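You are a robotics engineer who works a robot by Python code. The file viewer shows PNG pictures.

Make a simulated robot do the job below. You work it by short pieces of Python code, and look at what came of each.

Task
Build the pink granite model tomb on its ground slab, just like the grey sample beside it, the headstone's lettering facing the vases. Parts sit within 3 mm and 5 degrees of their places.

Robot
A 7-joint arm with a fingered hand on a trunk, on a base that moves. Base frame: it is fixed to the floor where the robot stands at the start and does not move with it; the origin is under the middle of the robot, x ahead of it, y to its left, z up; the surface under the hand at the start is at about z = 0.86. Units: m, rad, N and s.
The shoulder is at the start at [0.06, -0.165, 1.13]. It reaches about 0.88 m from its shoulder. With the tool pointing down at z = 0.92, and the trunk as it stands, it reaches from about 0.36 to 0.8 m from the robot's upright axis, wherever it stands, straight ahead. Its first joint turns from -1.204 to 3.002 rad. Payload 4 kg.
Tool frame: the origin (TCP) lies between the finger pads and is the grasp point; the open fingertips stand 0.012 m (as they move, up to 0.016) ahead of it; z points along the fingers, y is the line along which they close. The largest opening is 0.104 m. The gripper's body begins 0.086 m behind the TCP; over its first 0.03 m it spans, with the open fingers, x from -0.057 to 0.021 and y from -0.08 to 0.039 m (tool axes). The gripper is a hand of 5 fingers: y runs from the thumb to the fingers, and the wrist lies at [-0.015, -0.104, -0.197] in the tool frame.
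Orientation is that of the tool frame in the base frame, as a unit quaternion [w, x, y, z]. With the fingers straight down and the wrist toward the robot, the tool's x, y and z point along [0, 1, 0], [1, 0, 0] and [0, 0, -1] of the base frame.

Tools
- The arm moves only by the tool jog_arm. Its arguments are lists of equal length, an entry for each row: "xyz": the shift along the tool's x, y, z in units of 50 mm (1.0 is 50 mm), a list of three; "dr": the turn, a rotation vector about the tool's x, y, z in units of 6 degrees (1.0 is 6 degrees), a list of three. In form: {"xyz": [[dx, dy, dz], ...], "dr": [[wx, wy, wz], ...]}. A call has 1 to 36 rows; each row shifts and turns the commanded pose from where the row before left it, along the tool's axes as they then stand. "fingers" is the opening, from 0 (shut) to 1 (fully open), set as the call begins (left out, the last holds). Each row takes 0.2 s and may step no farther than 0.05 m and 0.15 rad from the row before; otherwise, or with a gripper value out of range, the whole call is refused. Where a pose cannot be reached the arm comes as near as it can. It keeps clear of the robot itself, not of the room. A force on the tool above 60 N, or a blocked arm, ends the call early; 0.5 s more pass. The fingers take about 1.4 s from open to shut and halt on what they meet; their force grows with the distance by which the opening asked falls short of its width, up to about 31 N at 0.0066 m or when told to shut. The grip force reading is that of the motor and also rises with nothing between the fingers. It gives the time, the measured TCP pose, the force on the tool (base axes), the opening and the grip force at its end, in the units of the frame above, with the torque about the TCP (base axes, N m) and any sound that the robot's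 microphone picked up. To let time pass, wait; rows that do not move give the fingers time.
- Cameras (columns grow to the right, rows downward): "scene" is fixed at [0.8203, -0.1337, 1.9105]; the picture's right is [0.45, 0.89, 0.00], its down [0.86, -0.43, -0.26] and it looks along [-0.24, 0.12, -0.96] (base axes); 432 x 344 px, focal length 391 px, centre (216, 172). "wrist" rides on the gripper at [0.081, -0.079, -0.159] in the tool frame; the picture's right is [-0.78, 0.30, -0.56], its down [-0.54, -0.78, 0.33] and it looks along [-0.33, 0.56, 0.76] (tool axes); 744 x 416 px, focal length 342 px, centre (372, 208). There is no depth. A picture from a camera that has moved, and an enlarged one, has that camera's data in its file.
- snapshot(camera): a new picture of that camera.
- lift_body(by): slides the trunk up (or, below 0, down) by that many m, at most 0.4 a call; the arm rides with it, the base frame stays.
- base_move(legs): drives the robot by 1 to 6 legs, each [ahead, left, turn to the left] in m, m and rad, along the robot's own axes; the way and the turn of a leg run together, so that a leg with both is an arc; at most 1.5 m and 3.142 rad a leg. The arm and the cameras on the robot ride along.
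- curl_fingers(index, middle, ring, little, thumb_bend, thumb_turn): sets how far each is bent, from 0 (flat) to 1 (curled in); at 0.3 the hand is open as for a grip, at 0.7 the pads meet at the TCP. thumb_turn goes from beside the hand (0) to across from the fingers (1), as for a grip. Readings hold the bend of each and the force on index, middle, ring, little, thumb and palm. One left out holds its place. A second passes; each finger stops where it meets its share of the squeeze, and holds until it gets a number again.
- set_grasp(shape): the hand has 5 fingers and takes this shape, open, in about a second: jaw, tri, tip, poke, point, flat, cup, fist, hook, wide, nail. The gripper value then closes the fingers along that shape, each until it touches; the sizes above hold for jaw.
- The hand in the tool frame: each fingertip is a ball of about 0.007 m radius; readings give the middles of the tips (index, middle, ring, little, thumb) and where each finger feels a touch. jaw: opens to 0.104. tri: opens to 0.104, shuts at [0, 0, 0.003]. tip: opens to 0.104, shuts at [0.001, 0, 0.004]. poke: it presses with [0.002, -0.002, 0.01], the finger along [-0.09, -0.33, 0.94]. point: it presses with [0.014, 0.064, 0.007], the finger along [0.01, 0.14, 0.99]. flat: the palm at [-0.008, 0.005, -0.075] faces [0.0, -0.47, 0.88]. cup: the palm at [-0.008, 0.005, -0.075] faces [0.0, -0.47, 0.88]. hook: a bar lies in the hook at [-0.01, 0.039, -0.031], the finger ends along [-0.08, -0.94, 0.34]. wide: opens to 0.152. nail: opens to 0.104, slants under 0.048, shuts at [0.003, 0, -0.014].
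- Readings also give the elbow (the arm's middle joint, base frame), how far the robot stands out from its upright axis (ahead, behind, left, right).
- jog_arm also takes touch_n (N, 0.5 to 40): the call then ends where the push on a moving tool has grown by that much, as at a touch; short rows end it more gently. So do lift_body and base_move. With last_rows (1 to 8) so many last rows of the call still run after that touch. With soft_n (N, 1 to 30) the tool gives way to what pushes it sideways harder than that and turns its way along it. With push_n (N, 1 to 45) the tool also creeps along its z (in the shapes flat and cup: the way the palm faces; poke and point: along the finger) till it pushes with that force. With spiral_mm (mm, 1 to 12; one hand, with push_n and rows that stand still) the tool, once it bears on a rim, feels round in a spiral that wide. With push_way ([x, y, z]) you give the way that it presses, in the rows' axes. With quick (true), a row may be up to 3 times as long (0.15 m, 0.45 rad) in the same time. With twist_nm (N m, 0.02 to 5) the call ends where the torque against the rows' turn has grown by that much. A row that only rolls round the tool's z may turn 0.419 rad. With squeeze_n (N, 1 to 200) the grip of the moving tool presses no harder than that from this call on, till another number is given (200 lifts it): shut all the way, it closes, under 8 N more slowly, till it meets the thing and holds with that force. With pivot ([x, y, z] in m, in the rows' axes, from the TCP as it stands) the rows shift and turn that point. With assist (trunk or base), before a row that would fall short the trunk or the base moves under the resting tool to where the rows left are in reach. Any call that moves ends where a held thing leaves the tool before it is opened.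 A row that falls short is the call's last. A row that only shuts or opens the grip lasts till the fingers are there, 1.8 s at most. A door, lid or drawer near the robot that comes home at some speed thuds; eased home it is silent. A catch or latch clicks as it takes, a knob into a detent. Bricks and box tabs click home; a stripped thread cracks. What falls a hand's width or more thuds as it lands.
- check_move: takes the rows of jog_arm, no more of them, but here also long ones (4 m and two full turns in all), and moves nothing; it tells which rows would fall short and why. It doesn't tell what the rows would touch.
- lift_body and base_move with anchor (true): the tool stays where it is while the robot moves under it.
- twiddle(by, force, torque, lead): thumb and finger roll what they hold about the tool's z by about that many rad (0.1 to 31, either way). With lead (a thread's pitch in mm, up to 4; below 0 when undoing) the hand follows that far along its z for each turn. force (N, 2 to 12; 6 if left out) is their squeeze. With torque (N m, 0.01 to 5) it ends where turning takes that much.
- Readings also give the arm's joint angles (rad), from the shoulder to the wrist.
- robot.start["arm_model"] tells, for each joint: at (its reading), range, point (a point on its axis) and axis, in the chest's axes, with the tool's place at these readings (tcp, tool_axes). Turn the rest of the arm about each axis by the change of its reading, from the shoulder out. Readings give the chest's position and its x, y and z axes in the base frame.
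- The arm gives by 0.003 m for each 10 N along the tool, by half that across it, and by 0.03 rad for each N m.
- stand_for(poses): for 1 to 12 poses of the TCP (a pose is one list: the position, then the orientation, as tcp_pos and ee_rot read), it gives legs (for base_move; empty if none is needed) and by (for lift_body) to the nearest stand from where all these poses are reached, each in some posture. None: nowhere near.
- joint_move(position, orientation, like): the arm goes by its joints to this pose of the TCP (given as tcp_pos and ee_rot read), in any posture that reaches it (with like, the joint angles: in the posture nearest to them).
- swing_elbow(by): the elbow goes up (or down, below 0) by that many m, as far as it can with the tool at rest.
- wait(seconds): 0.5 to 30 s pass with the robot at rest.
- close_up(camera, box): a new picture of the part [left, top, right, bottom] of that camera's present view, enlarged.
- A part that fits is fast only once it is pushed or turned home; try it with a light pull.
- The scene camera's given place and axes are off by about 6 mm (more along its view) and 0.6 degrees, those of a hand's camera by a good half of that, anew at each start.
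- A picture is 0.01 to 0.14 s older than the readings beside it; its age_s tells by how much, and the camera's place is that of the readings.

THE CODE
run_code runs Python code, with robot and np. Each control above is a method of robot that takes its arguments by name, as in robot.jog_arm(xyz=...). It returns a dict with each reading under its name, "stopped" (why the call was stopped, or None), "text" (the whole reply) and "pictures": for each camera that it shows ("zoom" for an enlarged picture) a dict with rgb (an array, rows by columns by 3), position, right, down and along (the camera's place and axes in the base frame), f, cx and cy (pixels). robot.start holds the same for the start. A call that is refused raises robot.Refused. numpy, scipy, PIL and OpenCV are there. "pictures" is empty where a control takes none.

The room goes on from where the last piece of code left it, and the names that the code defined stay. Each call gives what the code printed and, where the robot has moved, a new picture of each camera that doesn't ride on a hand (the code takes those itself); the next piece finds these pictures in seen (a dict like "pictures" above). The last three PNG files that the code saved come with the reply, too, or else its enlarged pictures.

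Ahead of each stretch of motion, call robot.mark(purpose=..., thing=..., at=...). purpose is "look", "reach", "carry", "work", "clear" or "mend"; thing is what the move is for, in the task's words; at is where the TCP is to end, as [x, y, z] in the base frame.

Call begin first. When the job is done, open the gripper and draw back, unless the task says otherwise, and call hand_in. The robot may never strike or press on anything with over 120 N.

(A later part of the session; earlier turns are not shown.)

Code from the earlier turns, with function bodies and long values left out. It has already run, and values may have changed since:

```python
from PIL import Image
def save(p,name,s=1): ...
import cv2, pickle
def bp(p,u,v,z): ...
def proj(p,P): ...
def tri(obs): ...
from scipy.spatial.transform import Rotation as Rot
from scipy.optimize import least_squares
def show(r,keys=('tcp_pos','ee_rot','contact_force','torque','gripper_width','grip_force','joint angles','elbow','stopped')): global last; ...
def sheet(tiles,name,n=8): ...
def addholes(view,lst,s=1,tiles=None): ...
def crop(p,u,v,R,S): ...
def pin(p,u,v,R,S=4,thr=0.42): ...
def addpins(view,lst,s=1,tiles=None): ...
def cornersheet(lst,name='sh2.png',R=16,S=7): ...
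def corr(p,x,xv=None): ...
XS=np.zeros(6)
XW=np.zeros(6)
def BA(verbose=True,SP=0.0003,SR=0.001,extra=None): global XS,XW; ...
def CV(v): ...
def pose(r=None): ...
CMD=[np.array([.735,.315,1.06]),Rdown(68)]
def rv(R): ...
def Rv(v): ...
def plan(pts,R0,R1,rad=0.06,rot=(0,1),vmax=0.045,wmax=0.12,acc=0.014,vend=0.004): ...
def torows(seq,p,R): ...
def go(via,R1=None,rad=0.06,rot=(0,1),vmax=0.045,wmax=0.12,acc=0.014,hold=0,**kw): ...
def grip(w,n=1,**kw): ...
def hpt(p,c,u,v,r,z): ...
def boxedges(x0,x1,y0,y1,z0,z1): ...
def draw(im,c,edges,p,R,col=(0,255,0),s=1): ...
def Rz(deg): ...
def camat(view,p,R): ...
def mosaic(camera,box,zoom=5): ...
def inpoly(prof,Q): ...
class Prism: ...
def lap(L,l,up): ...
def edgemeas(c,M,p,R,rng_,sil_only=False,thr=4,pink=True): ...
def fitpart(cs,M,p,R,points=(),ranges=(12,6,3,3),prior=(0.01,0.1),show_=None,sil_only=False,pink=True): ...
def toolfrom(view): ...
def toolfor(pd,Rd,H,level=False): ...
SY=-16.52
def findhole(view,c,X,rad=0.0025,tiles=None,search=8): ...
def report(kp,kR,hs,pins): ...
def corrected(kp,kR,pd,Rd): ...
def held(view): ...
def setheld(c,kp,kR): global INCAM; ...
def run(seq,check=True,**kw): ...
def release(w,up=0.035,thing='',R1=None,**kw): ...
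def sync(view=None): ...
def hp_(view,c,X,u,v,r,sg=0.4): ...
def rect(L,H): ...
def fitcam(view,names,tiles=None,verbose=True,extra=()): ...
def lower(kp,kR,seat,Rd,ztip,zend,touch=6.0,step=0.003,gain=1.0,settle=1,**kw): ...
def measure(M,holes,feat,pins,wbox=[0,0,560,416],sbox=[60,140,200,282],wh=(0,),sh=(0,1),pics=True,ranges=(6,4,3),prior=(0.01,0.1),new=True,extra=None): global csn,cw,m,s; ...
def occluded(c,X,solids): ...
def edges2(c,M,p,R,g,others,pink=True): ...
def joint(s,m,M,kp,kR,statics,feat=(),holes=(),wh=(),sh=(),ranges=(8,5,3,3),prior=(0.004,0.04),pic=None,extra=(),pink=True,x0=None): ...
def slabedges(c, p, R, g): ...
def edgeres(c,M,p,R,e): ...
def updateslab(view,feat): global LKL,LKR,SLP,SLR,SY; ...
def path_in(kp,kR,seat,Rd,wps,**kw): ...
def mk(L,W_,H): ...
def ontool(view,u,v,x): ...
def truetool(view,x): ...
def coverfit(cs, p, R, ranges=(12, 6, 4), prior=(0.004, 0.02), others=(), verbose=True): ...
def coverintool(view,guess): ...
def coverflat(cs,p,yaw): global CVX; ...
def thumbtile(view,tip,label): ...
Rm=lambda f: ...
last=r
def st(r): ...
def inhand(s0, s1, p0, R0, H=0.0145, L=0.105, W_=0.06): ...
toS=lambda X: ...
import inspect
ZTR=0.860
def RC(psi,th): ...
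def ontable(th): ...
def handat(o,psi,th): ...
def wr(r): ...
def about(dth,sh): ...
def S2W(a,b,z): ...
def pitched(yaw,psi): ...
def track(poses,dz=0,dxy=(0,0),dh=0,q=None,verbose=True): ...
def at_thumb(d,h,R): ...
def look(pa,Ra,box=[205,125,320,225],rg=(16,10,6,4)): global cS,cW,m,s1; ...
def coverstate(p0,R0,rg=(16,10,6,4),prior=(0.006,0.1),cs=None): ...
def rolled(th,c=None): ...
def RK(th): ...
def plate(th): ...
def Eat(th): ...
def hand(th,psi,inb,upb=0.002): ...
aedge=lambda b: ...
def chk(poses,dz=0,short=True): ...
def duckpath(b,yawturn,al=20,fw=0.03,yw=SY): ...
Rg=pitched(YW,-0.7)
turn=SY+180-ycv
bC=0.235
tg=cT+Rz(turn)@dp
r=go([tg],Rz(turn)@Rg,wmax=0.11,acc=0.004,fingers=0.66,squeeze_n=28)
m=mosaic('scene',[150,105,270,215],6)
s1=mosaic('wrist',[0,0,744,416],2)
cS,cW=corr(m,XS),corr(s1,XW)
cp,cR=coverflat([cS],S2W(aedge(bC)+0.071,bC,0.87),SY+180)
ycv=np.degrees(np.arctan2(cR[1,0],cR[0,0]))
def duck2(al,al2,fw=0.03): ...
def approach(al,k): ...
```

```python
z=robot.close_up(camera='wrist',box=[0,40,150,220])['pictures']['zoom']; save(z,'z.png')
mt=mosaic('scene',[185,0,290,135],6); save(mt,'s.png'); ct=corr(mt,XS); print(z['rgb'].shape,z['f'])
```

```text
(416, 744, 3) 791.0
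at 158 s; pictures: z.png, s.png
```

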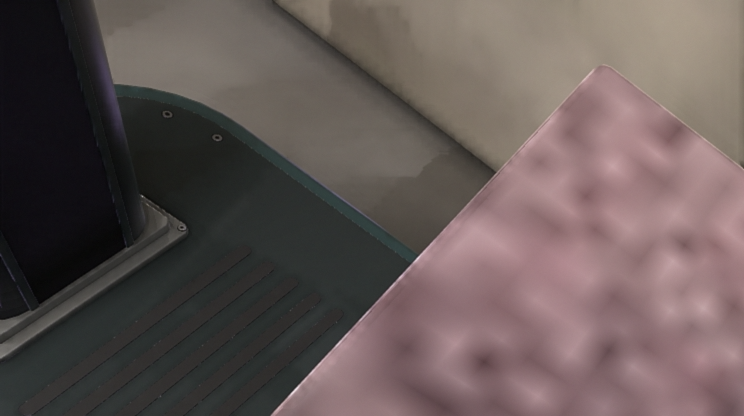

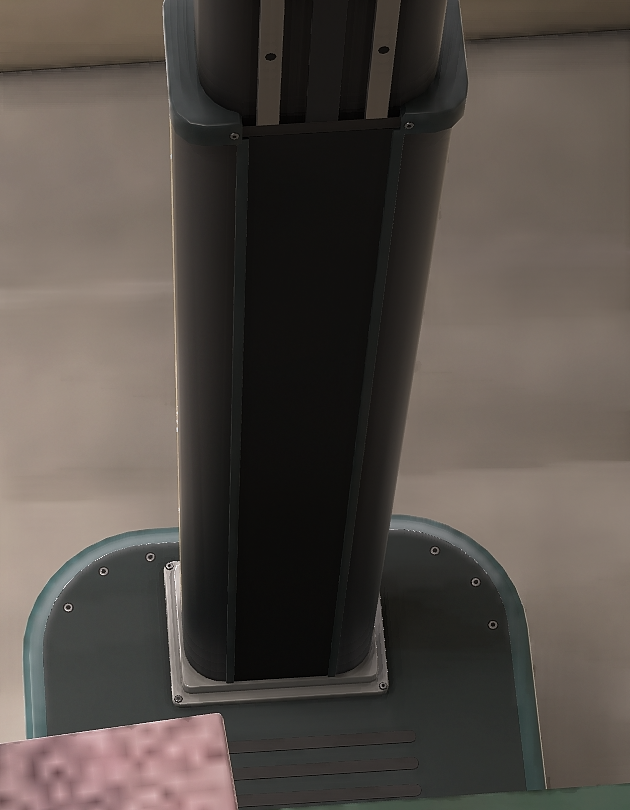

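```python
cz=corr(z,XW); X=tri([(cz,182,228),(ct,383,686)]); print(X); X=X[0] if isinstance(X,tuple) else X
rb=np.array(last['robot x, y, heading']); Rb=Rz(np.degrees(rb[2])); toB=lambda P:(Rb.T@(np.array(P)-[rb[0],rb[1],0])).round(3)
print([toB(bp(ct,u,v,X[2])) for u,v in((383,686),(178,699),(170,566),(231,682),(333,677),(184,660),(374,650))])
ac,b=toS(cp)[:2]
for db in(0,-0.035):
  for back in(0.05,0.03,0):
    R_=pitched(ycv-180,-80); P=S2W(ac-0.099-back,b+db,0.874); print(db,back,'cam',toB(P+R_@[0.081,-0.079,-0.159]),'wrist',toB(P+R_@[-0.015,-0.104,-0.197]))
```

```text
(array([0.2163, 0.3243, 0.2517]), array([0.0012, 0.0012]))
[array([-0.042,  0.077,  0.252]), array([-0.041, -0.08 ,  0.252]), array([-0.153, -0.079,  0.252]), array([-0.053, -0.038,  0.252]), array([-0.052,  0.04 ,  0.252]), array([-0.073, -0.073,  0.252]), array([-0.072,  0.073,  0.252])]
0 0.05 cam [ 0.034 -0.075  0.824] wrist [-0.    -0.174  0.806]
0 0.03 cam [ 0.053 -0.073  0.824] wrist [ 0.02  -0.172  0.806]
0 0 cam [ 0.083 -0.07   0.824] wrist [ 0.05  -0.169  0.806]
-0.035 0.05 cam [ 0.037 -0.11   0.824] wrist [ 0.004 -0.209  0.806]
-0.035 0.03 cam [ 0.057 -0.108  0.824] wrist [ 0.023 -0.207  0.806]
-0.035 0 cam [ 0.087 -0.104  0.824] wrist [ 0.053 -0.203  0.806]
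at 158 s; pictures: none, as the robot has not moved
```

```python
robot.mark(purpose='clear',thing='cover slab',at=(CMD[0]+[0,0,0.085]).tolist())
r=run([(CMD[0]+[0,0,0.003],CMD[1]),(CMD[0]+[0,0,0.008],CMD[1])],fingers=1.0,squeeze_n=200); st(r)
r=robot.lift_body(by=0.078); show(r); CMD[0]=CMD[0]+[0,0,0.078]; print(pose()[0]-CMD[0],r['chest position'],r['trunk travel left (down, up)'])
r=robot.set_grasp(shape='tri'); show(r); print(r['fingertips'])
m=mosaic('scene',[150,105,270,215],6); cS=corr(m,XS); cp,cR=coverflat([cS],cp,ycv); ycv=np.degrees(np.arctan2(cR[1,0],cR[0,0]))%360
s1=robot.snapshot(camera='wrist')['pictures']['wrist']; p,R=pose(); p2,R2=toolfrom(s1); print(p-CMD[0],p2-CMD[0],rv(R@CMD[1].T),rv(R2@CMD[1].T))
CMD[0]=(p+p2)/2; CMD[1]=Rv((rv(R@CMD[1].T)+rv(R2@CMD[1].T))/2*0.7)@CMD[1]
def timed(f,vmax=0.04,wmax=0.125,acc=0.014,vend=0.004,N=300):
    G=[f(t) for t in np.linspace(0,1,N)]
    ds=np.array([max(np.linalg.norm(b[0]-a[0]),np.linalg.norm(rv(a[1].T@b[1]))*vmax/wmax)+1e-9 for a,b in zip(G[:-1],G[1:])]); S=np.r_[0,np.cumsum(ds)]
    v=np.minimum(vmax,np.sqrt(vend**2+2*acc*np.minimum(S,S[-1]-S))); t=np.r_[0,np.cumsum(ds/((v[1:]+v[:-1])/2))]; n=max(1,int(np.ceil(t[-1])))
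    return [f(a) for a in np.interp(np.linspace(0,t[-1],n+1)[1:],t,np.linspace(0,1,N))]
AL=9; yw=ycv-180; CA=np.array([np.cos(np.radians(yw)),np.sin(np.radians(yw)),0]); y0=np.degrees(np.arctan2(CMD[1][1,1],CMD[1][0,1])); P0,R0=CMD[0].copy(),CMD[1].copy()
pre=np.r_[cp[:2],0.874]-CA*(0.109+0.030); E0_=rv(pitched(y0,0).T@R0)
def f(t):
    fy=min(1,t/0.8); fy=1-(1-fy)**1.3; fp=t**1.8; h=np.sin(min(1,t/0.92)*np.pi/2)**1.6
    P=P0+(pre-P0)*h; s_=np.clip((t-0.5)/0.5,0,1); P[2]=P0[2]+(pre[2]-P0[2])*s_**1.7
    return P,pitched(y0+(yw-y0)*fy,(-90+AL)*fp)@Rv(E0_*(1-t))
seq=timed(f)
HP_=np.array([[0,0.04,0.015],[0,-0.04,0.012],[0,-0.055,-0.05],[-0.03,0.075,-0.01],[-0.058,0.07,-0.02],[0.02,-0.075,-0.11],[-0.05,-0.075,-0.11],[0.1,-0.1,-0.159],[-0.015,-0.15,-0.17]])
for p_,R_ in seq:
    Q_=(HP_@R_.T+p_); a_=(Q_-cp)@CA+0.109; k=a_>-0.012; print(toS(p_).round(3),'lowest over cover/table',(Q_[k,2].min()-0.881).round(3) if k.any() else None)
xyz,dr=torows(seq,*CMD); print(len(seq),robot.check_move(xyz=xyz,dr=dr)['text'][:300])
```

```text
tcp_pos [0.5025, -0.0215, 0.8734]; ee_rot [0.0, 0.149, 0.989, 0.007]; contact_force [-1.1, -0.9, -0.1]; torque [-0.03, 0.01, 0.0]; gripper_width 0.1518; grip_force 0.0; joint angles [0.464, 1.004, -1.028, 1.89, 1.525, -0.958, -1.122]; elbow [0.1976, -0.2349, 1.1584]; stopped None; 
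rows 2 t 159.0 err mm [-2.  -0.6  0.1] mrad [ 2.2  1.5 -6.2] mean None
  ff [0.1, 0.1, 0.0, 0.0, 0.1, 0.0] tips [[0.006, 0.0834, -0.0155], [-0.0113, 0.0831, -0.0139], [-0.0005, -0.0837, -0.0151]] touch None torque [-0.03, 0.01, 0.0]
tcp_pos [0.5045, -0.0229, 0.9509]; ee_rot [-0.001, 0.149, 0.989, 0.007]; contact_force [1.0, -0.6, 0.0]; torque [0.01, 0.02, 0.01]; gripper_width 0.1518; grip_force 0.0; joint angles [0.471, 1.002, -1.04, 1.883, 1.527, -0.951, -1.126]; elbow [0.1988, -0.233, 1.2384]; stopped None; 
[-0.     -0.002  -0.0004] [0.2256, 0.2307, 1.4118] [-0.905, 0.005]
tcp_pos [0.5053, -0.0223, 0.9518]; ee_rot [-0.001, 0.15, 0.989, 0.008]; contact_force [0.1, -0.3, -0.2]; torque [-0.02, -0.01, 0.0]; gripper_width 0.0986; grip_force 0.1; joint angles [0.471, 1.002, -1.038, 1.885, 1.527, -0.951, -1.124]; elbow [0.1988, -0.233, 1.2384]; stopped None; 
[[0.0096, 0.0604, 0.0022], [-0.0097, 0.0603, 0.0049], [-0.0247, -0.0067, -0.0494], [-0.0361, -0.0087, -0.0562], [0.002, -0.0599, 0.0018]]
  n 127 [0.12 0.23] cover [ 0.5047 -0.0214  0.87  ] [161.72   0.    -0.  ] sd [0.09 0.08 0.1  0.3  0.3  1.23]
[ 0.0008 -0.0014  0.0005] [-0.0005 -0.0019 -0.001 ] [ 0.0044  0.0032 -0.0082] [ 0.0016  0.0036 -0.0056]
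[-0.105  0.232  0.951] lowest over cover/table 0.056
[-0.107  0.232  0.951] lowest over cover/table 0.056
[-0.111  0.232  0.951] lowest over cover/table 0.056
[-0.118  0.232  0.951] lowest over cover/table 0.056
[-0.126  0.233  0.951] lowest over cover/table 0.055
[-0.136  0.233  0.951] lowest over cover/table 0.054
[-0.146  0.233  0.951] lowest over cover/table 0.052
[-0.157  0.234  0.951] lowest over cover/table 0.05
[-0.168  0.234  0.951] lowest over cover/table 0.048
[-0.179  0.235  0.951] lowest over cover/table 0.046
[-0.19   0.235  0.951] lowest over cover/table 0.044
[-0.201  0.235  0.95 ] lowest over cover/table 0.074
[-0.211  0.236  0.947] lowest over cover/table 0.074
[-0.22   0.236  0.942] lowest over cover/table 0.073
[-0.228  0.236  0.936] lowest over cover/table 0.071
[-0.234  0.236  0.928] lowest over cover/table 0.067
[-0.239  0.237  0.919] lowest over cover/table 0.062
[-0.243  0.237  0.908] lowest over cover/table 0.055
[-0.244  0.237  0.896] lowest over cover/table 0.047
[-0.244  0.237  0.885] lowest over cover/table 0.039
[-0.244  0.237  0.877] lowest over cover/table 0.033
[-0.244  0.237  0.874] lowest over cover/table 0.03
22 every row is in reach
fingertips at the last pose, as now bent (base frame): [[0.385, 0.027, 0.933], [0.381, 0.009, 0.932], [0.316, 0.013, 0.874], [0.307, 0.005, 0.873], [0.366, 0.026, 0.814]]
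at 161 s; pictures: scene, 1238_zoom.png, 1239_zoom.png, 1240_zoom.png
```

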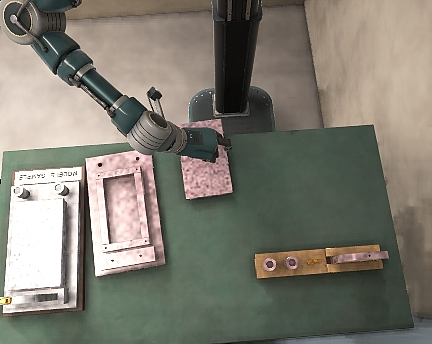

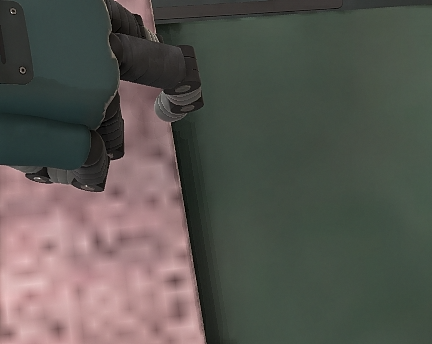

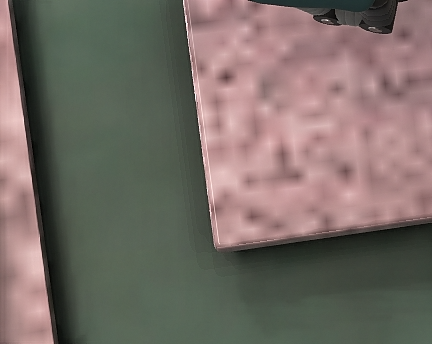

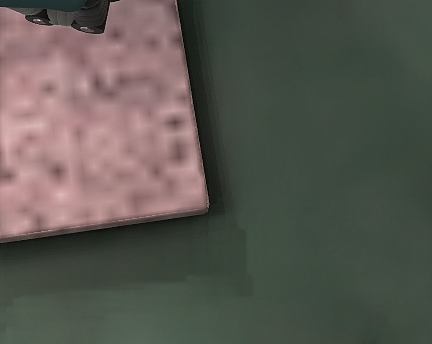

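```python
robot.mark(purpose='reach',thing='cover slab',at=pre.tolist())
r=run(seq,fingers=0.42); st(r); print(r['fingertips'])
s1=mosaic('wrist',[0,0,744,416],2); save(s1,'w.png'); m=mosaic('scene',[150,85,270,215],6); save(m,'s.png'); cS,cW=corr(m,XS),corr(s1,XW)
chk(duck2(AL,AL+4)[5:])
```

```text
tcp_pos [0.3716, 0.0206, 0.8727]; ee_rot [0.528, 0.614, 0.445, 0.381]; contact_force [0.2, 0.1, 0.2]; torque [0.0, 0.0, 0.0]; gripper_width 0.0427; grip_force 0.1; joint angles [-0.501, 0.126, -0.253, 0.895, 0.171, 1.693, -0.091]; elbow [0.0662, 0.0823, 1.1049]; stopped None; 
rows 22 t 166.9 err mm [-1.1 -1.6 -1.3] mrad [-3.6 -4.4  0.8] mean None
  ff [0.1, 0.0, 0.0, 0.1, 0.0, 0.0] tips [[0.0077, 0.0289, 0.0044], [-0.009, 0.0276, 0.0039], [-0.0003, -0.0284, 0.0034]] touch None torque [0.0, 0.0, 0.0]
[[0.0077, 0.0289, 0.0044], [-0.009, 0.0276, 0.0039], [-0.0247, -0.0067, -0.0549], [-0.0377, -0.0083, -0.0619], [-0.0003, -0.0284, 0.0034]]
14 every row is in reach
at 167 s; pictures: scene, w.png, s.png
```

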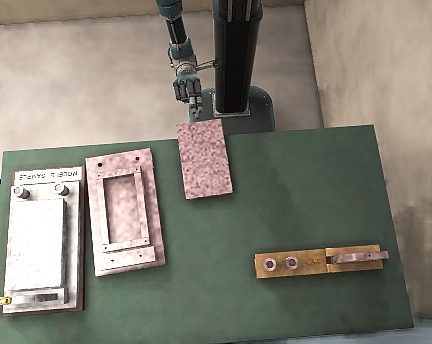

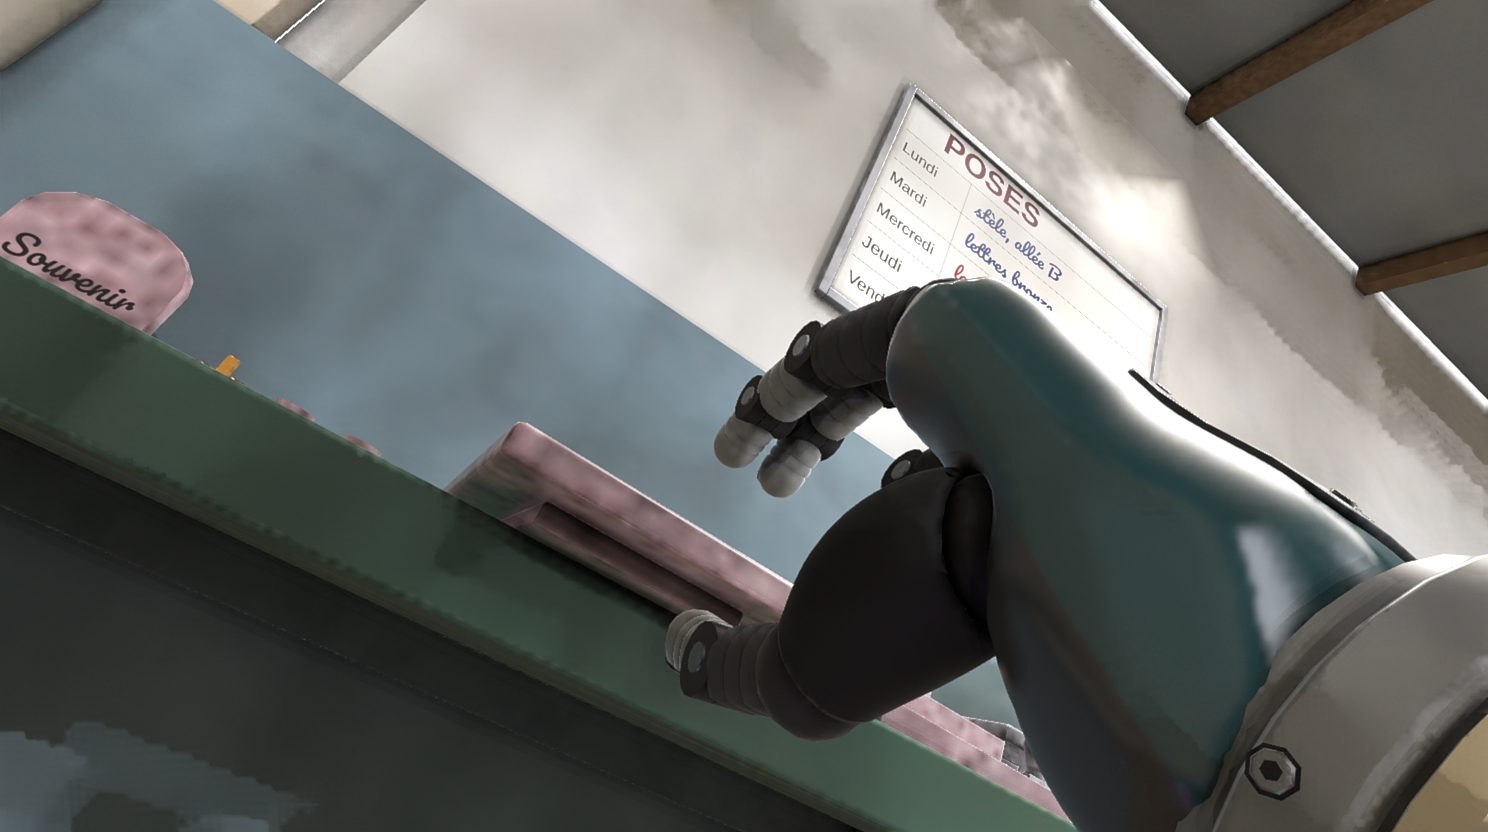

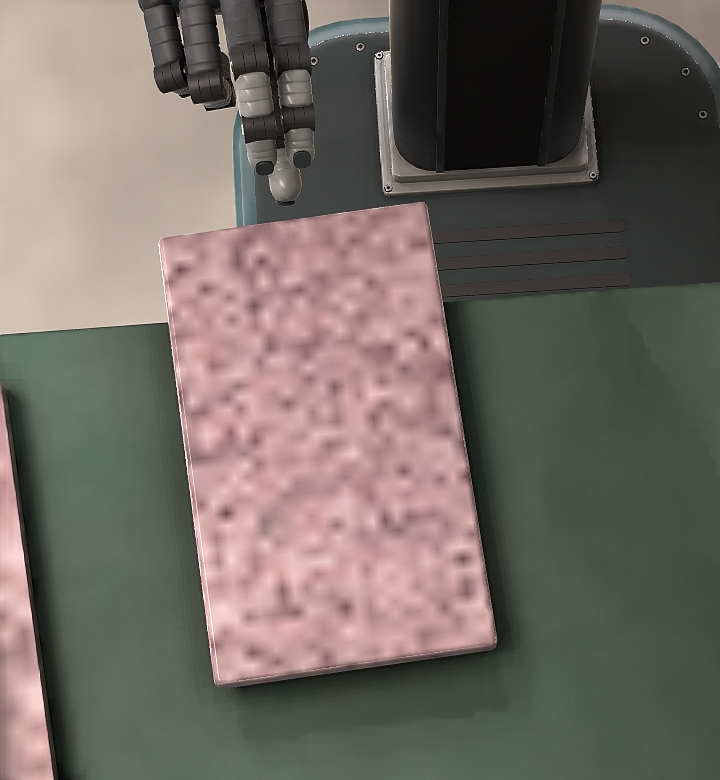

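```python
zz=mosaic('wrist',[200,190,420,330],6); save(zz,'z.png'); cZ=corr(zz,XW)
pw,Rw=coverfit([cW],cp,cR,ranges=(12,6,4),prior=(np.array([0.003,0.003,0.003]),np.array([0.003,0.003,0.01])))
im=zz['rgb'].copy()
for sx,sy,z0,z1,col in((0.109,0.064,0,0.0145,(0,255,0)),(0.0865,0.0415,-0.007,0,(255,255,0))):
    for zz_ in(z0,z1):
        Q_=np.array([[sx,sy,zz_],[sx,-sy,zz_],[sx-0.03,-sy,zz_]]); uv=proj(cZ,Q_@Rw.T+pw); cv2.polylines(im,[np.round(uv*16).astype(np.int32)],False,col,1,cv2.LINE_AA,4)
Image.fromarray(im).save('z2.png')
```

```text
n 50 [0.21 1.52] cover [ 0.5236 -0.0316  0.875 ] [162.01   0.02  -0.02] sd [1.52 0.76 0.49 2.27 2.95 3.89]
at 167 s; pictures: z.png, z2.png
```

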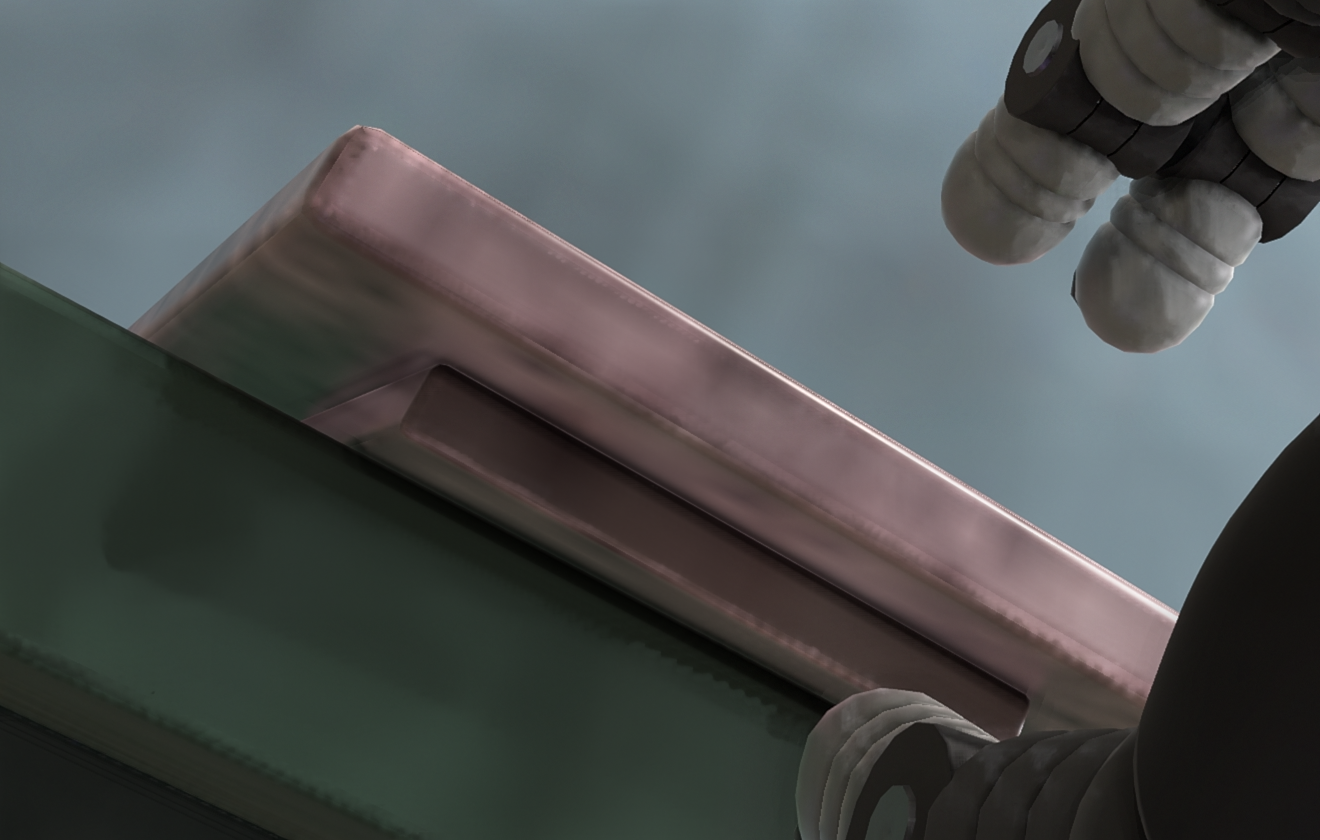

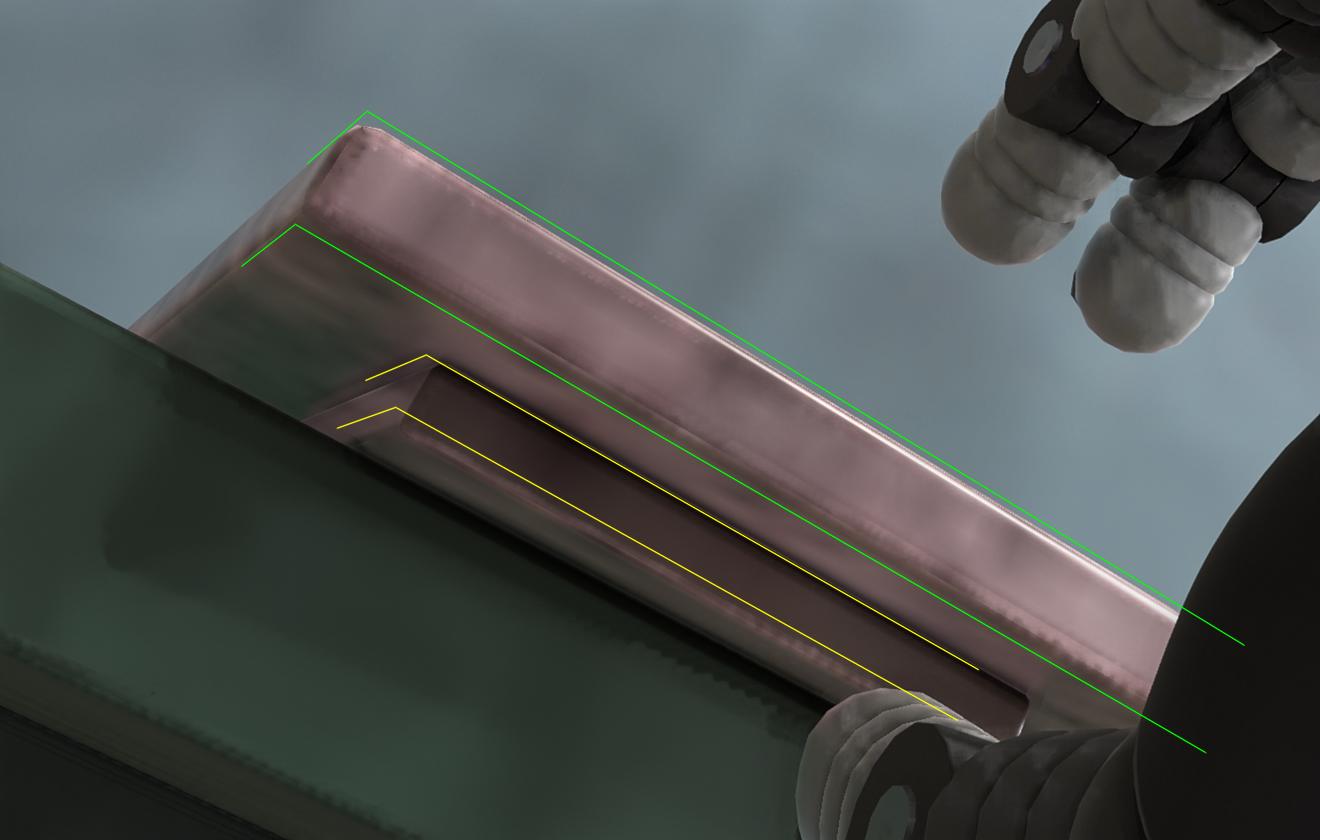

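```python
cp,cR=coverflat([cS],cp,ycv)
def onplane(c,u,v,axis,val,p0,R0):
    d=c['along']+c['right']*(u-c['cx'])/c['f']+c['down']*(v-c['cy'])/c['f']; o_=R0.T@(c['position']-p0); d=R0.T@d; return o_+d*(val-o_[axis])/d[axis]
o=np.r_[cp[:2],0]
for nm,u,v,val in(('top-left',356,122,0.1085),('bot-left',300,215,0.1085),('top',760,355,0.108),('top',1170,610,0.108),('bot',700,448,0.108),('bot',1100,682,0.108)):
    print(nm,(onplane(cZ,u,v,0,val,o,cR)*1000).round(1))
for val in(0.0865,0.085,0.083):
    print(val,[(onplane(cZ,u,v,0,val,o,cR)*1000).round(1).tolist() for u,v in((440,365),(1028,698),(402,432),(700,604))])
print('table edge',[(onplane(cZ,u,v,0,0.109-0.040,o,cR)*1000).round(1).tolist() for u,v in((130,329),(560,556))])
```

```text
n 150 [0.16 0.27] cover [ 0.5047 -0.0214  0.87  ] [161.72   0.    -0.  ] sd [0.09 0.06 0.1  0.3  0.3  1.1 ]
top-left [108.5 -61.7 881.6]
bot-left [108.5 -61.4 870.9]
top [108.  -14.  882.7]
top [108.   43.8 882. ]
bot [108.  -15.3 871. ]
bot [108.   38.6 870.8]
0.0865 [[86.5, -39.0, 870.0], [86.5, 42.5, 870.1], [86.5, -38.9, 861.9], [86.5, -0.4, 861.2]]
0.085 [[85.0, -38.7, 870.4], [85.0, 43.4, 870.5], [85.0, -38.6, 862.2], [85.0, 0.1, 861.5]]
0.083 [[83.0, -38.3, 870.8], [83.0, 44.4, 870.9], [83.0, -38.3, 862.6], [83.0, 0.8, 861.8]]
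table edge [[69.0, -66.9, 860.8], [69.0, -12.6, 861.5]]
at 167 s; pictures: none, as the robot has not moved
```

```python
p,R=pose(); p2,R2=toolfrom(s1); print(p-CMD[0],p2-CMD[0],rv(R@CMD[1].T),rv(R2@CMD[1].T))
CMD[0]=(p+p2)/2; CMD[1]=Rv((rv(R@CMD[1].T)+rv(R2@CMD[1].T))/2*0.7)@CMD[1]
yw=ycv-180; CA=-cR[:,0]; CB=-cR[:,1]
tg=np.r_[cp[:2],0.8752]-CA*(0.109-0.0108)-CB*0.0012; Rg=pitched(yw,-90+AL)
robot.mark(purpose='reach',thing='cover slab',at=tg.tolist())
r=go([tg],Rg,acc=0.008,vmax=0.02); st(r)
p,R=pose(); print('tcp in cover',(cR.T@(p-np.r_[cp[:2],0.8744])*1000).round(1))
r=run([(tg,Rg)]*2,fingers=0.0,squeeze_n=200); st(r); wr(r)
s1=mosaic('wrist',[0,0,744,416],2); save(s1,'w.png'); m=mosaic('scene',[150,85,270,215],6); save(m,'s.png'); cS,cW=corr(m,XS),corr(s1,XW)
cp,cR=coverflat([cS],cp,ycv); p,R=pose(); print('tcp in cover',(cR.T@(p-np.r_[cp[:2],0.8744])*1000).round(1))
```

```text
[-0.0011 -0.0016 -0.0013] [-0.001  -0.0024 -0.    ] [-0.0036 -0.0044  0.0008] [-0.0042 -0.0052 -0.0003]
tcp_pos [0.41, 0.0104, 0.8754]; ee_rot [0.524, 0.617, 0.447, 0.381]; contact_force [-0.7, 0.1, -0.1]; torque [0.01, 0.0, 0.02]; gripper_width 0.0427; grip_force 0.1; joint angles [-0.456, 0.124, -0.25, 0.935, 0.175, 1.599, -0.091]; elbow [0.0801, 0.0768, 1.0963]; stopped None; 
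rows 4 t 168.3 err mm [-1.1  2.1  0.2] mrad [3.  3.6 3.7] mean None
  ff [0.0, 0.0, 0.1, 0.0, 0.1, 0.0] tips [[0.0077, 0.0289, 0.0044], [-0.009, 0.0276, 0.0039], [-0.0003, -0.0284, 0.0034]] touch None torque [0.01, 0.0, 0.02]
tcp in cover [99.9 -0.5  1. ]
tcp_pos [0.41, 0.0107, 0.8744]; ee_rot [0.526, 0.615, 0.447, 0.381]; contact_force [1.4, 2.8, 0.2]; torque [-0.24, -0.06, 0.09]; gripper_width 0.0093; grip_force 31.0; joint angles [-0.454, 0.122, -0.251, 0.932, 0.171, 1.604, -0.093]; elbow [0.0825, 0.0749, 1.0982]; stopped None; 
rows 2 t 170.6 err mm [-1.1  2.4 -0.8] mrad [-1.6  0.3  3.9] mean [-0.03, 0.26, 0.53]
  ff [15.0, 14.1, 0.0, 0.0, 29.3, 0.1] tips [[0.0013, 0.0113, 0.0034], [-0.0141, 0.0109, 0.003], [-0.0029, -0.0099, 0.002]] touch [[0.0016, 0.007, 0.0041], [-0.0156, 0.0076, 0.006], None, None, [-0.0028, -0.0057, 0.0023]] torque [-0.24, -0.06, 0.09]
  F tool [ 0.24  0.51 -0.19] T tool [-0.132  0.056 -0.221] F base [-0.03  0.26  0.53]
  n 143 [0.15 0.28] cover [ 0.504  -0.0223  0.87  ] [162.39   0.    -0.  ] sd [0.09 0.07 0.1  0.3  0.3  1.1 ]
tcp in cover [99.6 -3.   0. ]
at 171 s; pictures: scene, w.png, s.png
```

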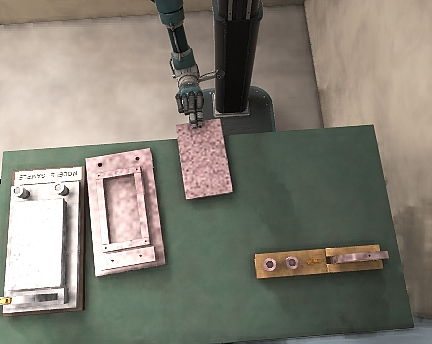

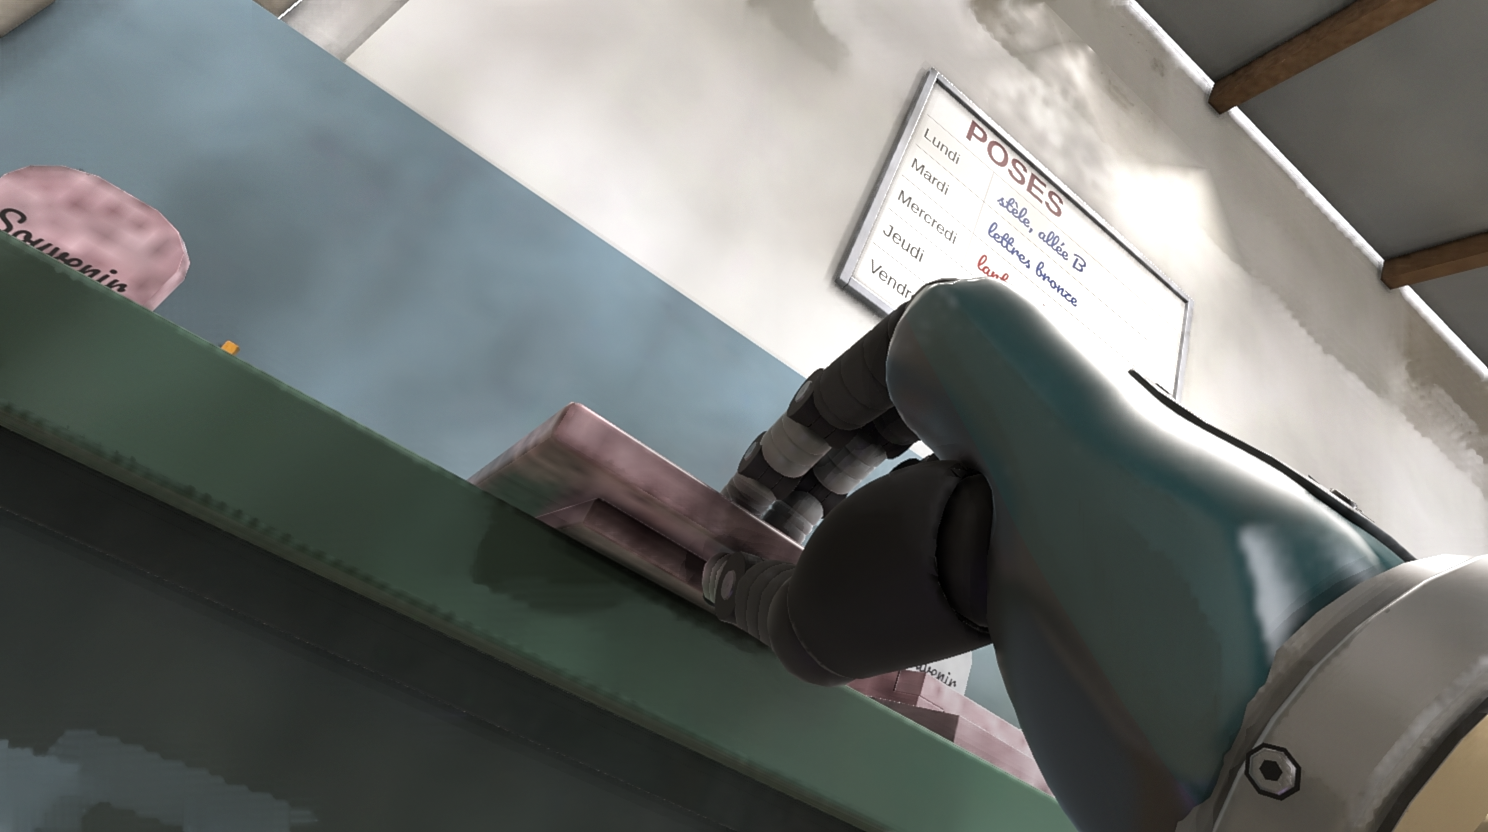

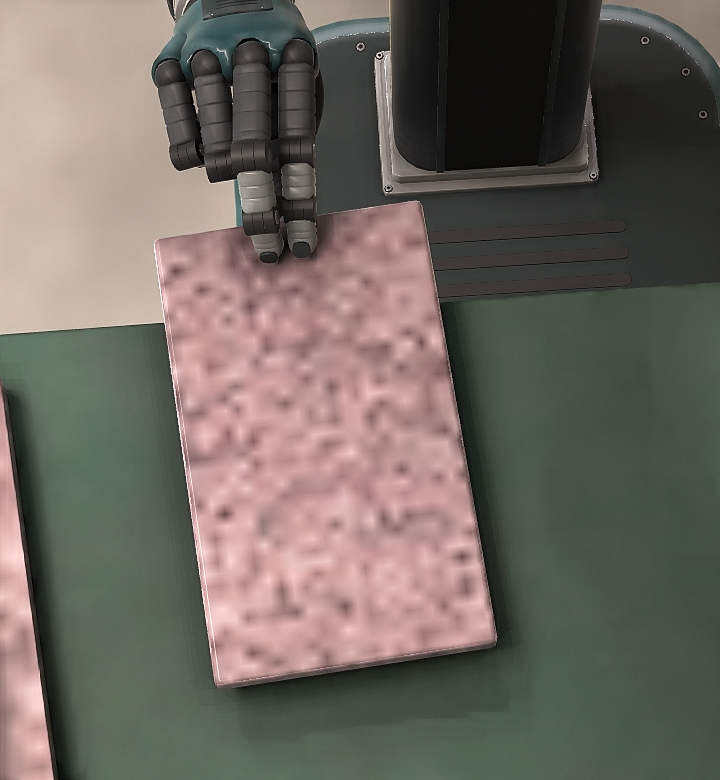

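```python
ycv=np.degrees(np.arctan2(cR[1,0],cR[0,0]))%360; CA=-cR[:,0]
HPL=0.008
def RU(th,psi=None): return Rz(ycv if psi is None else psi)@Rv([0,-np.radians(th),0])
o0=np.r_[cp[:2],ZTR+HPL]; PC=np.array([-0.004,0,0.003])
HC=(cR.T@(CMD[0]+CMD[1]@PC-o0),cR.T@CMD[1]); print(HC)
pv1=o0+cR@[-0.085,0,-HPL]; t1=np.degrees(np.arctan2(HPL,0.0235)); pv2=pv1-RU(t1)@[-0.085,0,-HPL]+RU(t1)@[-0.1085,0,0]
def plateU(th): return (pv1-RU(th)@[-0.085,0,-HPL] if th<t1 else pv2-RU(th)@[-0.1085,0,0]),RU(th)
def handon(o,R_,da=0):
    Rh=R_@HC[1]@Rv([-np.radians(da),0,0]); return o+R_@HC[0]-Rh@PC,Rh
def f(t):
    th=81*t; o,R_=plateU(th); fw=0.03*np.clip(th/60,0,1); return handon(o+CA*fw,R_,5*t)
seq=timed(f,vmax=0.03,wmax=0.11,acc=0.006); print(len(seq),seq[-1][0],seq[-1][1].round(2),toS(seq[-1][0]))
xyz,dr=torows(seq,*CMD); print(robot.check_move(xyz=xyz,dr=dr)['text'][:200])
robot.mark(purpose='carry',thing='cover slab',at=seq[-1][0].tolist())
r=run(seq); st(r); wr(r)
s0=s1; s1=mosaic('wrist',[0,0,744,416],2); save(s1,'w.png'); m=mosaic('scene',[150,105,270,225],6); save(m,'s.png'); cS,cW=corr(m,XS),corr(s1,XW)
```

```text
(array([0.0949, 0.003 , 0.0067]), array([[-0.0117, -0.1564, -0.9876],
       [-0.9999,  0.0018,  0.0116],
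       [-0.    ,  0.9877, -0.1564]]))
16 [ 0.6133 -0.0559  1.0649] [[ 0.3   0.95  0.08]
 [ 0.95 -0.3  -0.04]
 [-0.01  0.09 -1.  ]] [0.0091 0.2313 1.0649]
every row is in reach
fingertips at the last pose, as now bent (base frame): [[0.625, -0.057, 1.063], [0.62, -0.071, 1.063], [0.595, -0.074, 1.124], [0.59, -0.084, 1.13], [0.604, -0.054, 1.062]]
tcp_pos [0.6148, -0.0552, 1.067]; ee_rot [0.039, 0.807, 0.589, 0.022]; contact_force [0.1, -1.2, -0.9]; torque [-0.02, -0.08, 0.04]; gripper_width 0.006; grip_force 30.6; joint angles [0.038, 0.105, -0.154, 2.22, 0.03, -1.508, 0.11]; elbow [0.2329, 0.0192, 1.0702]; stopped None; 
rows 16 t 174.3 err mm [1.5 0.7 2.1] mrad [ 0.6 -2.  -1.1] mean None
  ff [13.9, 14.1, 0.0, 0.1, 28.4, 0.0] tips [[0.0093, 0.0087, 0.0039], [-0.0098, 0.0113, 0.0034], [-0.0029, -0.0108, 0.0023]] touch [[0.0087, 0.004, 0.0043], [-0.0113, 0.0061, 0.0033], None, None, [-0.0018, -0.0067, 0.0033]] torque [-0.02, -0.08, 0.04]
  F tool [-1.1   0.38  0.95] T tool [-0.083  0.009 -0.039] F base [ 0.1 -1.2 -0.9]
at 174 s; pictures: scene, w.png, s.png
```

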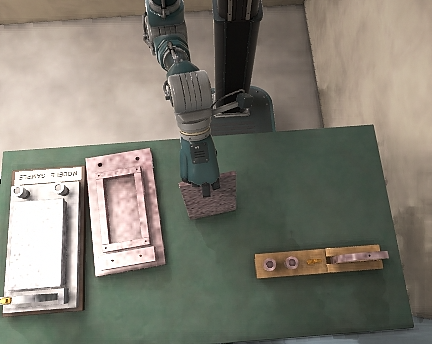

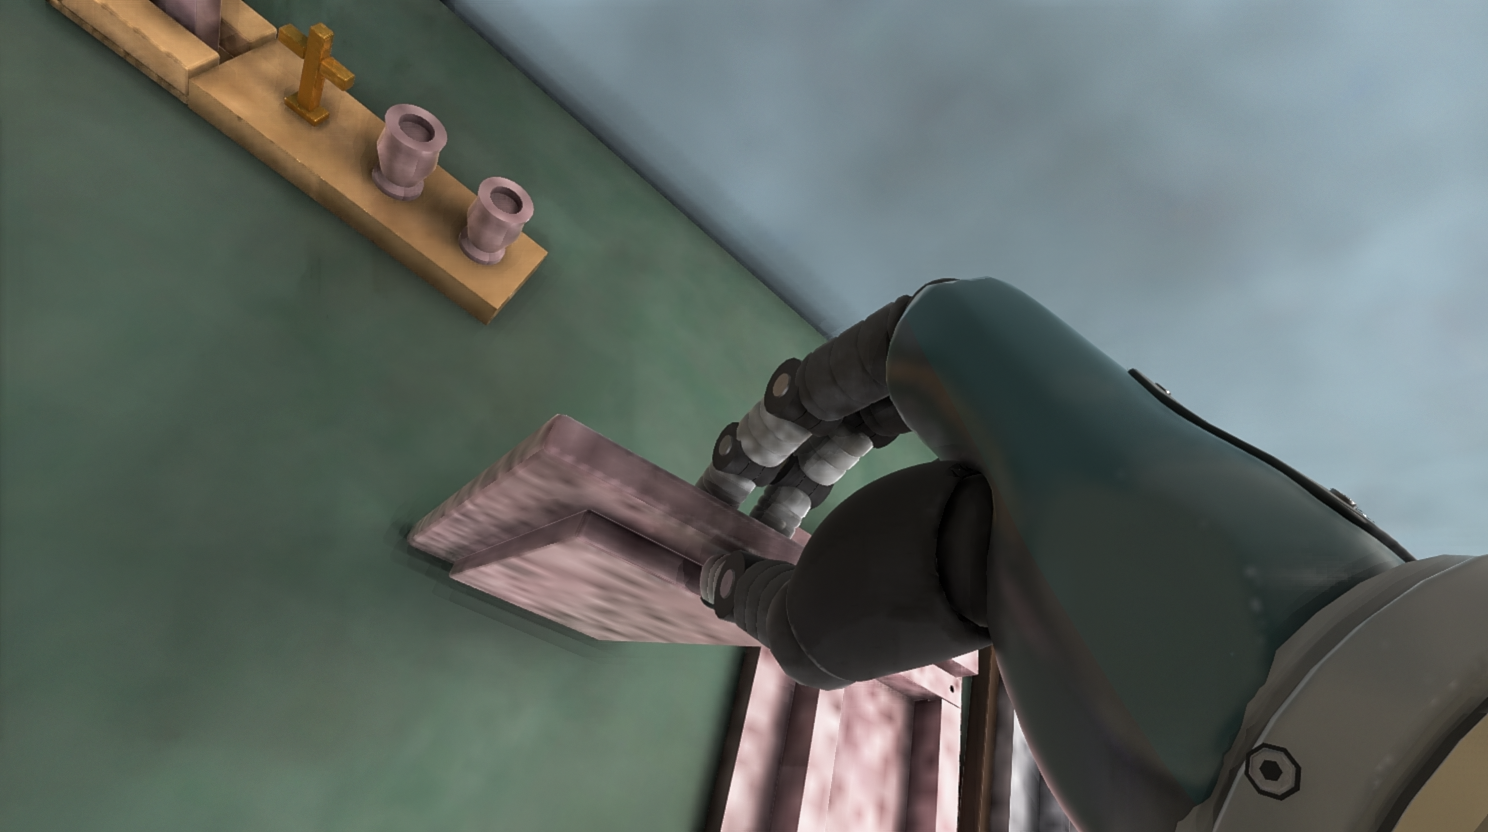

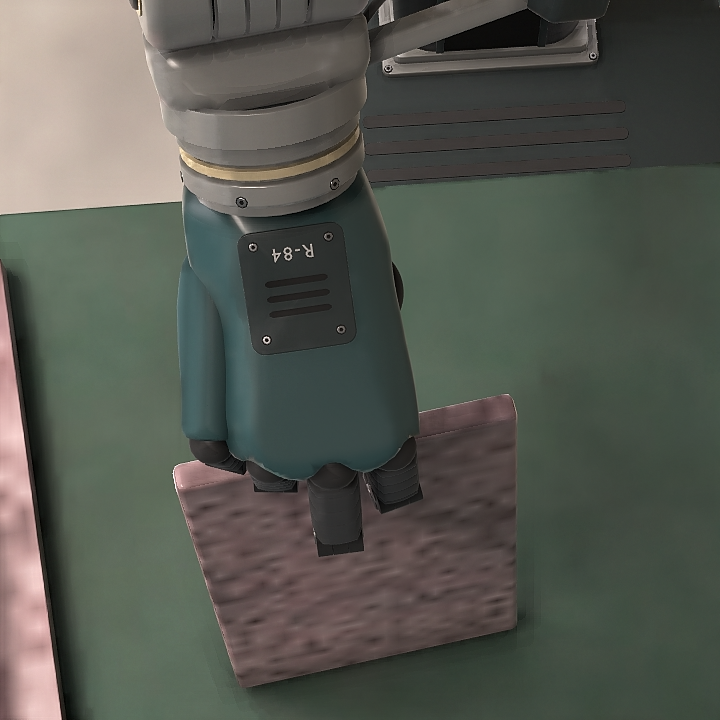

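```python
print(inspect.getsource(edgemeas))
CD=dict(L=0.109,W=0.064,H=0.0125,r=0.002,pl=0.0858,pw=0.041,ph=0.008)
MPlate=mk(2*CD['L'],2*CD['W'],CD['H']) if False else None
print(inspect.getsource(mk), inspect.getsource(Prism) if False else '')
```

```text
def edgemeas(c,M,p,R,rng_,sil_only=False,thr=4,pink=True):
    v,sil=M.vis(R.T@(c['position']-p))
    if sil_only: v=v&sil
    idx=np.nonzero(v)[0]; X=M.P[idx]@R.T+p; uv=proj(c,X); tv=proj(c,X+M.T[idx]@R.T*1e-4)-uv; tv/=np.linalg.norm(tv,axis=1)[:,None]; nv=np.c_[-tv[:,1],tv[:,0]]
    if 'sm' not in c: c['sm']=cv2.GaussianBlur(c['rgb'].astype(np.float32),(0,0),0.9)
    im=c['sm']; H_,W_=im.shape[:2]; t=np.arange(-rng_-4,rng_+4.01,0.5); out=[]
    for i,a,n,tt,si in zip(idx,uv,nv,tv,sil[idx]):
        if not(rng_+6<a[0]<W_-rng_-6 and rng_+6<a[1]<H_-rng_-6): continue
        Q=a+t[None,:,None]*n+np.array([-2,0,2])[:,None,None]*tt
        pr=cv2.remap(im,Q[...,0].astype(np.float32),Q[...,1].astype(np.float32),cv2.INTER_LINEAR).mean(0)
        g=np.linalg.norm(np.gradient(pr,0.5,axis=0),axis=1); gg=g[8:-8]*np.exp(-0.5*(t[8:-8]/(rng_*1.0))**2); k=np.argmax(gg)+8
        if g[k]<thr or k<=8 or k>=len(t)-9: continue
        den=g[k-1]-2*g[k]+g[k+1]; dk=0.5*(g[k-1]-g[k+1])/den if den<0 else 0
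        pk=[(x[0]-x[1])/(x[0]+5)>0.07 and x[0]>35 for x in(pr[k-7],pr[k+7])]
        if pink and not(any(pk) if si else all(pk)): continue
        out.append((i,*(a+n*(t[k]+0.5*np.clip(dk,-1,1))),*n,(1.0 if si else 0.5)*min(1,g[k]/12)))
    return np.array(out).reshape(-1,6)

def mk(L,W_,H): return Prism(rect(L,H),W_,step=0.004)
at 174 s; pictures: none, as the robot has not moved
```

```python
def cfit2(cs,p,R,plug=(),ranges=(14,8,4,3),prior=(0.006,0.08),dims=False,pic=None,excl=None):
    p0,R0=p.copy(),R.copy(); x=np.zeros(12); keys=['L','W','H','pl','pw','ph']; D0=np.array([CD[k] for k in keys])
    for g in ranges:
        D=D0+x[6:]; M1=mk(D[0]-0.0005,D[1]-0.0005,D[2]-0.001); M2=mk(D[3],D[4],D[5])
        U1=(M1.P-[0,0,(D[2]-0.001)/2])/[D[0]-0.0005,D[1]-0.0005,(D[2]-0.001)/2]; U2=M2.P/[D[3],D[4],D[5]]; E=[]
        for j,c in enumerate(cs):
            e=edgemeas(c,M1,p+R@[0,0,0.0005],R,g,True,thr=4); i=e[:,0].astype(int); e=e[(np.abs(M1.T[i][:,2])<0.5)&(np.minimum(np.abs(U1[i][:,0]),np.abs(U1[i][:,1]))<0.93)]
            if excl is not None and len(e): e=e[[not excl(j,M1.P[int(i)]@R.T+p) for i in e[:,0]]]
            E.append((c,0,e))
            if j in plug:
                e=edgemeas(c,M2,p-R@[0,0,D[5]],R,min(g,8),False,thr=2.5); i=e[:,0].astype(int); E.append((c,1,e[np.abs(M2.T[i][:,2])<0.5]))
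        def f(x,rep=False):
            pp=p0+x[:3]; RR=Rv(x[3:6])@R0; D=D0+x[6:]; res=[x[:3]/prior[0],x[3:6]/prior[1],x[6:]/(0.001 if dims else 1e-5)]; r_=CD['r']
            for c,k,e in E:
                if not len(e): continue
                i=e[:,0].astype(int)
                if k==0:
                    X=(U1[i]*[D[0]-r_,D[1]-r_,D[2]/2-r_]+[0,0,D[2]/2])@RR.T+pp
                    n=np.cross(X-c['position'],M1.T[i]@RR.T); n/=np.linalg.norm(n,axis=1)[:,None]; n*=np.sign((n*((M1.N1[i]+M1.N2[i])@RR.T)).sum(1))[:,None]; X=X+n*r_
                else: X=(U2[i]*D[3:6]-[0,0,D[5]])@RR.T+pp
                rr=((proj(c,X)-e[:,1:3])*e[:,3:5]).sum(1); res.append(rr*e[:,5]/1.2)
                if rep: print('  n',len(rr),np.percentile(np.abs(rr),[50,80]).round(2),end='')
            return np.concatenate(res)
        sol=least_squares(f,x,x_scale=.001,loss='cauchy'); x=sol.x; p=p0+x[:3]; R=Rv(x[3:6])@R0
    f(x,True); print('\n cover S',toS(p).round(4),'ypr',Rot.from_matrix(Rz(-SY-180)@R).as_euler('ZYX',degrees=True).round(2),'sd',(np.sqrt(np.diag(np.linalg.inv(sol.jac.T@sol.jac)))*1000).round(2)[:6],('dims',((D0+x[6:])*1000).round(1)) if dims else '')
    if pic:
        for j,(c,nm) in enumerate(zip(cs,pic)):
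            if nm is None: continue
            im=c['rgb'].copy()
            for M,o_,col in[(M1,p+R@[0,0,0.0005],(0,255,0))]+([(M2,p-R@[0,0,D[5]],(255,255,0))] if j in plug else []):
                v,_=M.vis(R.T@(c['position']-o_))
                for a in proj(c,M.P[v]@R.T+o_): cv2.circle(im,tuple(np.round(a*16).astype(int)),16,col,-1,cv2.LINE_AA,4)
            Image.fromarray(im).save(nm)
    return p,R
o,R_=plateU(81); o=o+CA*0.03+[0,0,0.0025]
pa,Ra=cfit2([cS],o,R_,ranges=(25,14,8,4))
pa,Ra=cfit2([cS,cW],pa,Ra,plug=(1,),ranges=(12,8,4,3),pic=('s.png','w.png'))
pb,Rb=cfit2([cS,cW],pa,Ra,plug=(1,),ranges=(4,3),dims=True)
p,R=pose(); o=pa-[0,0,0.002]
print('tips in cover',[(Ra.T@(p+R@np.array(t)-o)*1000).round(1).tolist() for t in last['fingertips']]); print('low corners',[(pa+Ra@[-0.109,y,0]).round(4) for y in(-0.064,0.064)])
```

```text
n 132 [0.23 1.23]
 cover S [0.0196 0.2301 0.9623] ypr [  2.83 -79.36  -0.11] sd [0.25 0.09 1.21 1.41 1.21 2.57] 
  n 123 [0.29 2.15]  n 105 [0.44 1.18]  n 159 [0.54 1.29]
 cover S [0.0203 0.2293 0.9669] ypr [  2.22 -79.37   0.43] sd [0.08 0.07 0.32 1.13 0.81 1.28] 
  n 126 [0.41 1.92]  n 106 [0.39 0.85]  n 161 [0.31 0.74]
 cover S [0.0204 0.2293 0.9674] ypr [  2.1  -79.36   0.34] sd [0.17 0.07 0.31 1.19 0.79 2.22] ('dims', array([108.4,  63. ,  12.7,  85.8,  40.4,   7.2]))
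tips in cover [[97.3, -12.2, 17.9], [97.9, 7.0, 19.4], [169.3, 19.8, 9.8], [173.7, 32.3, 9.1], [101.0, -1.3, -2.0]]
low corners [array([ 0.6586, -0.0041,  0.8597]), array([ 0.6273, -0.1283,  0.8598])]
at 174 s; pictures: s.png, w.png
```

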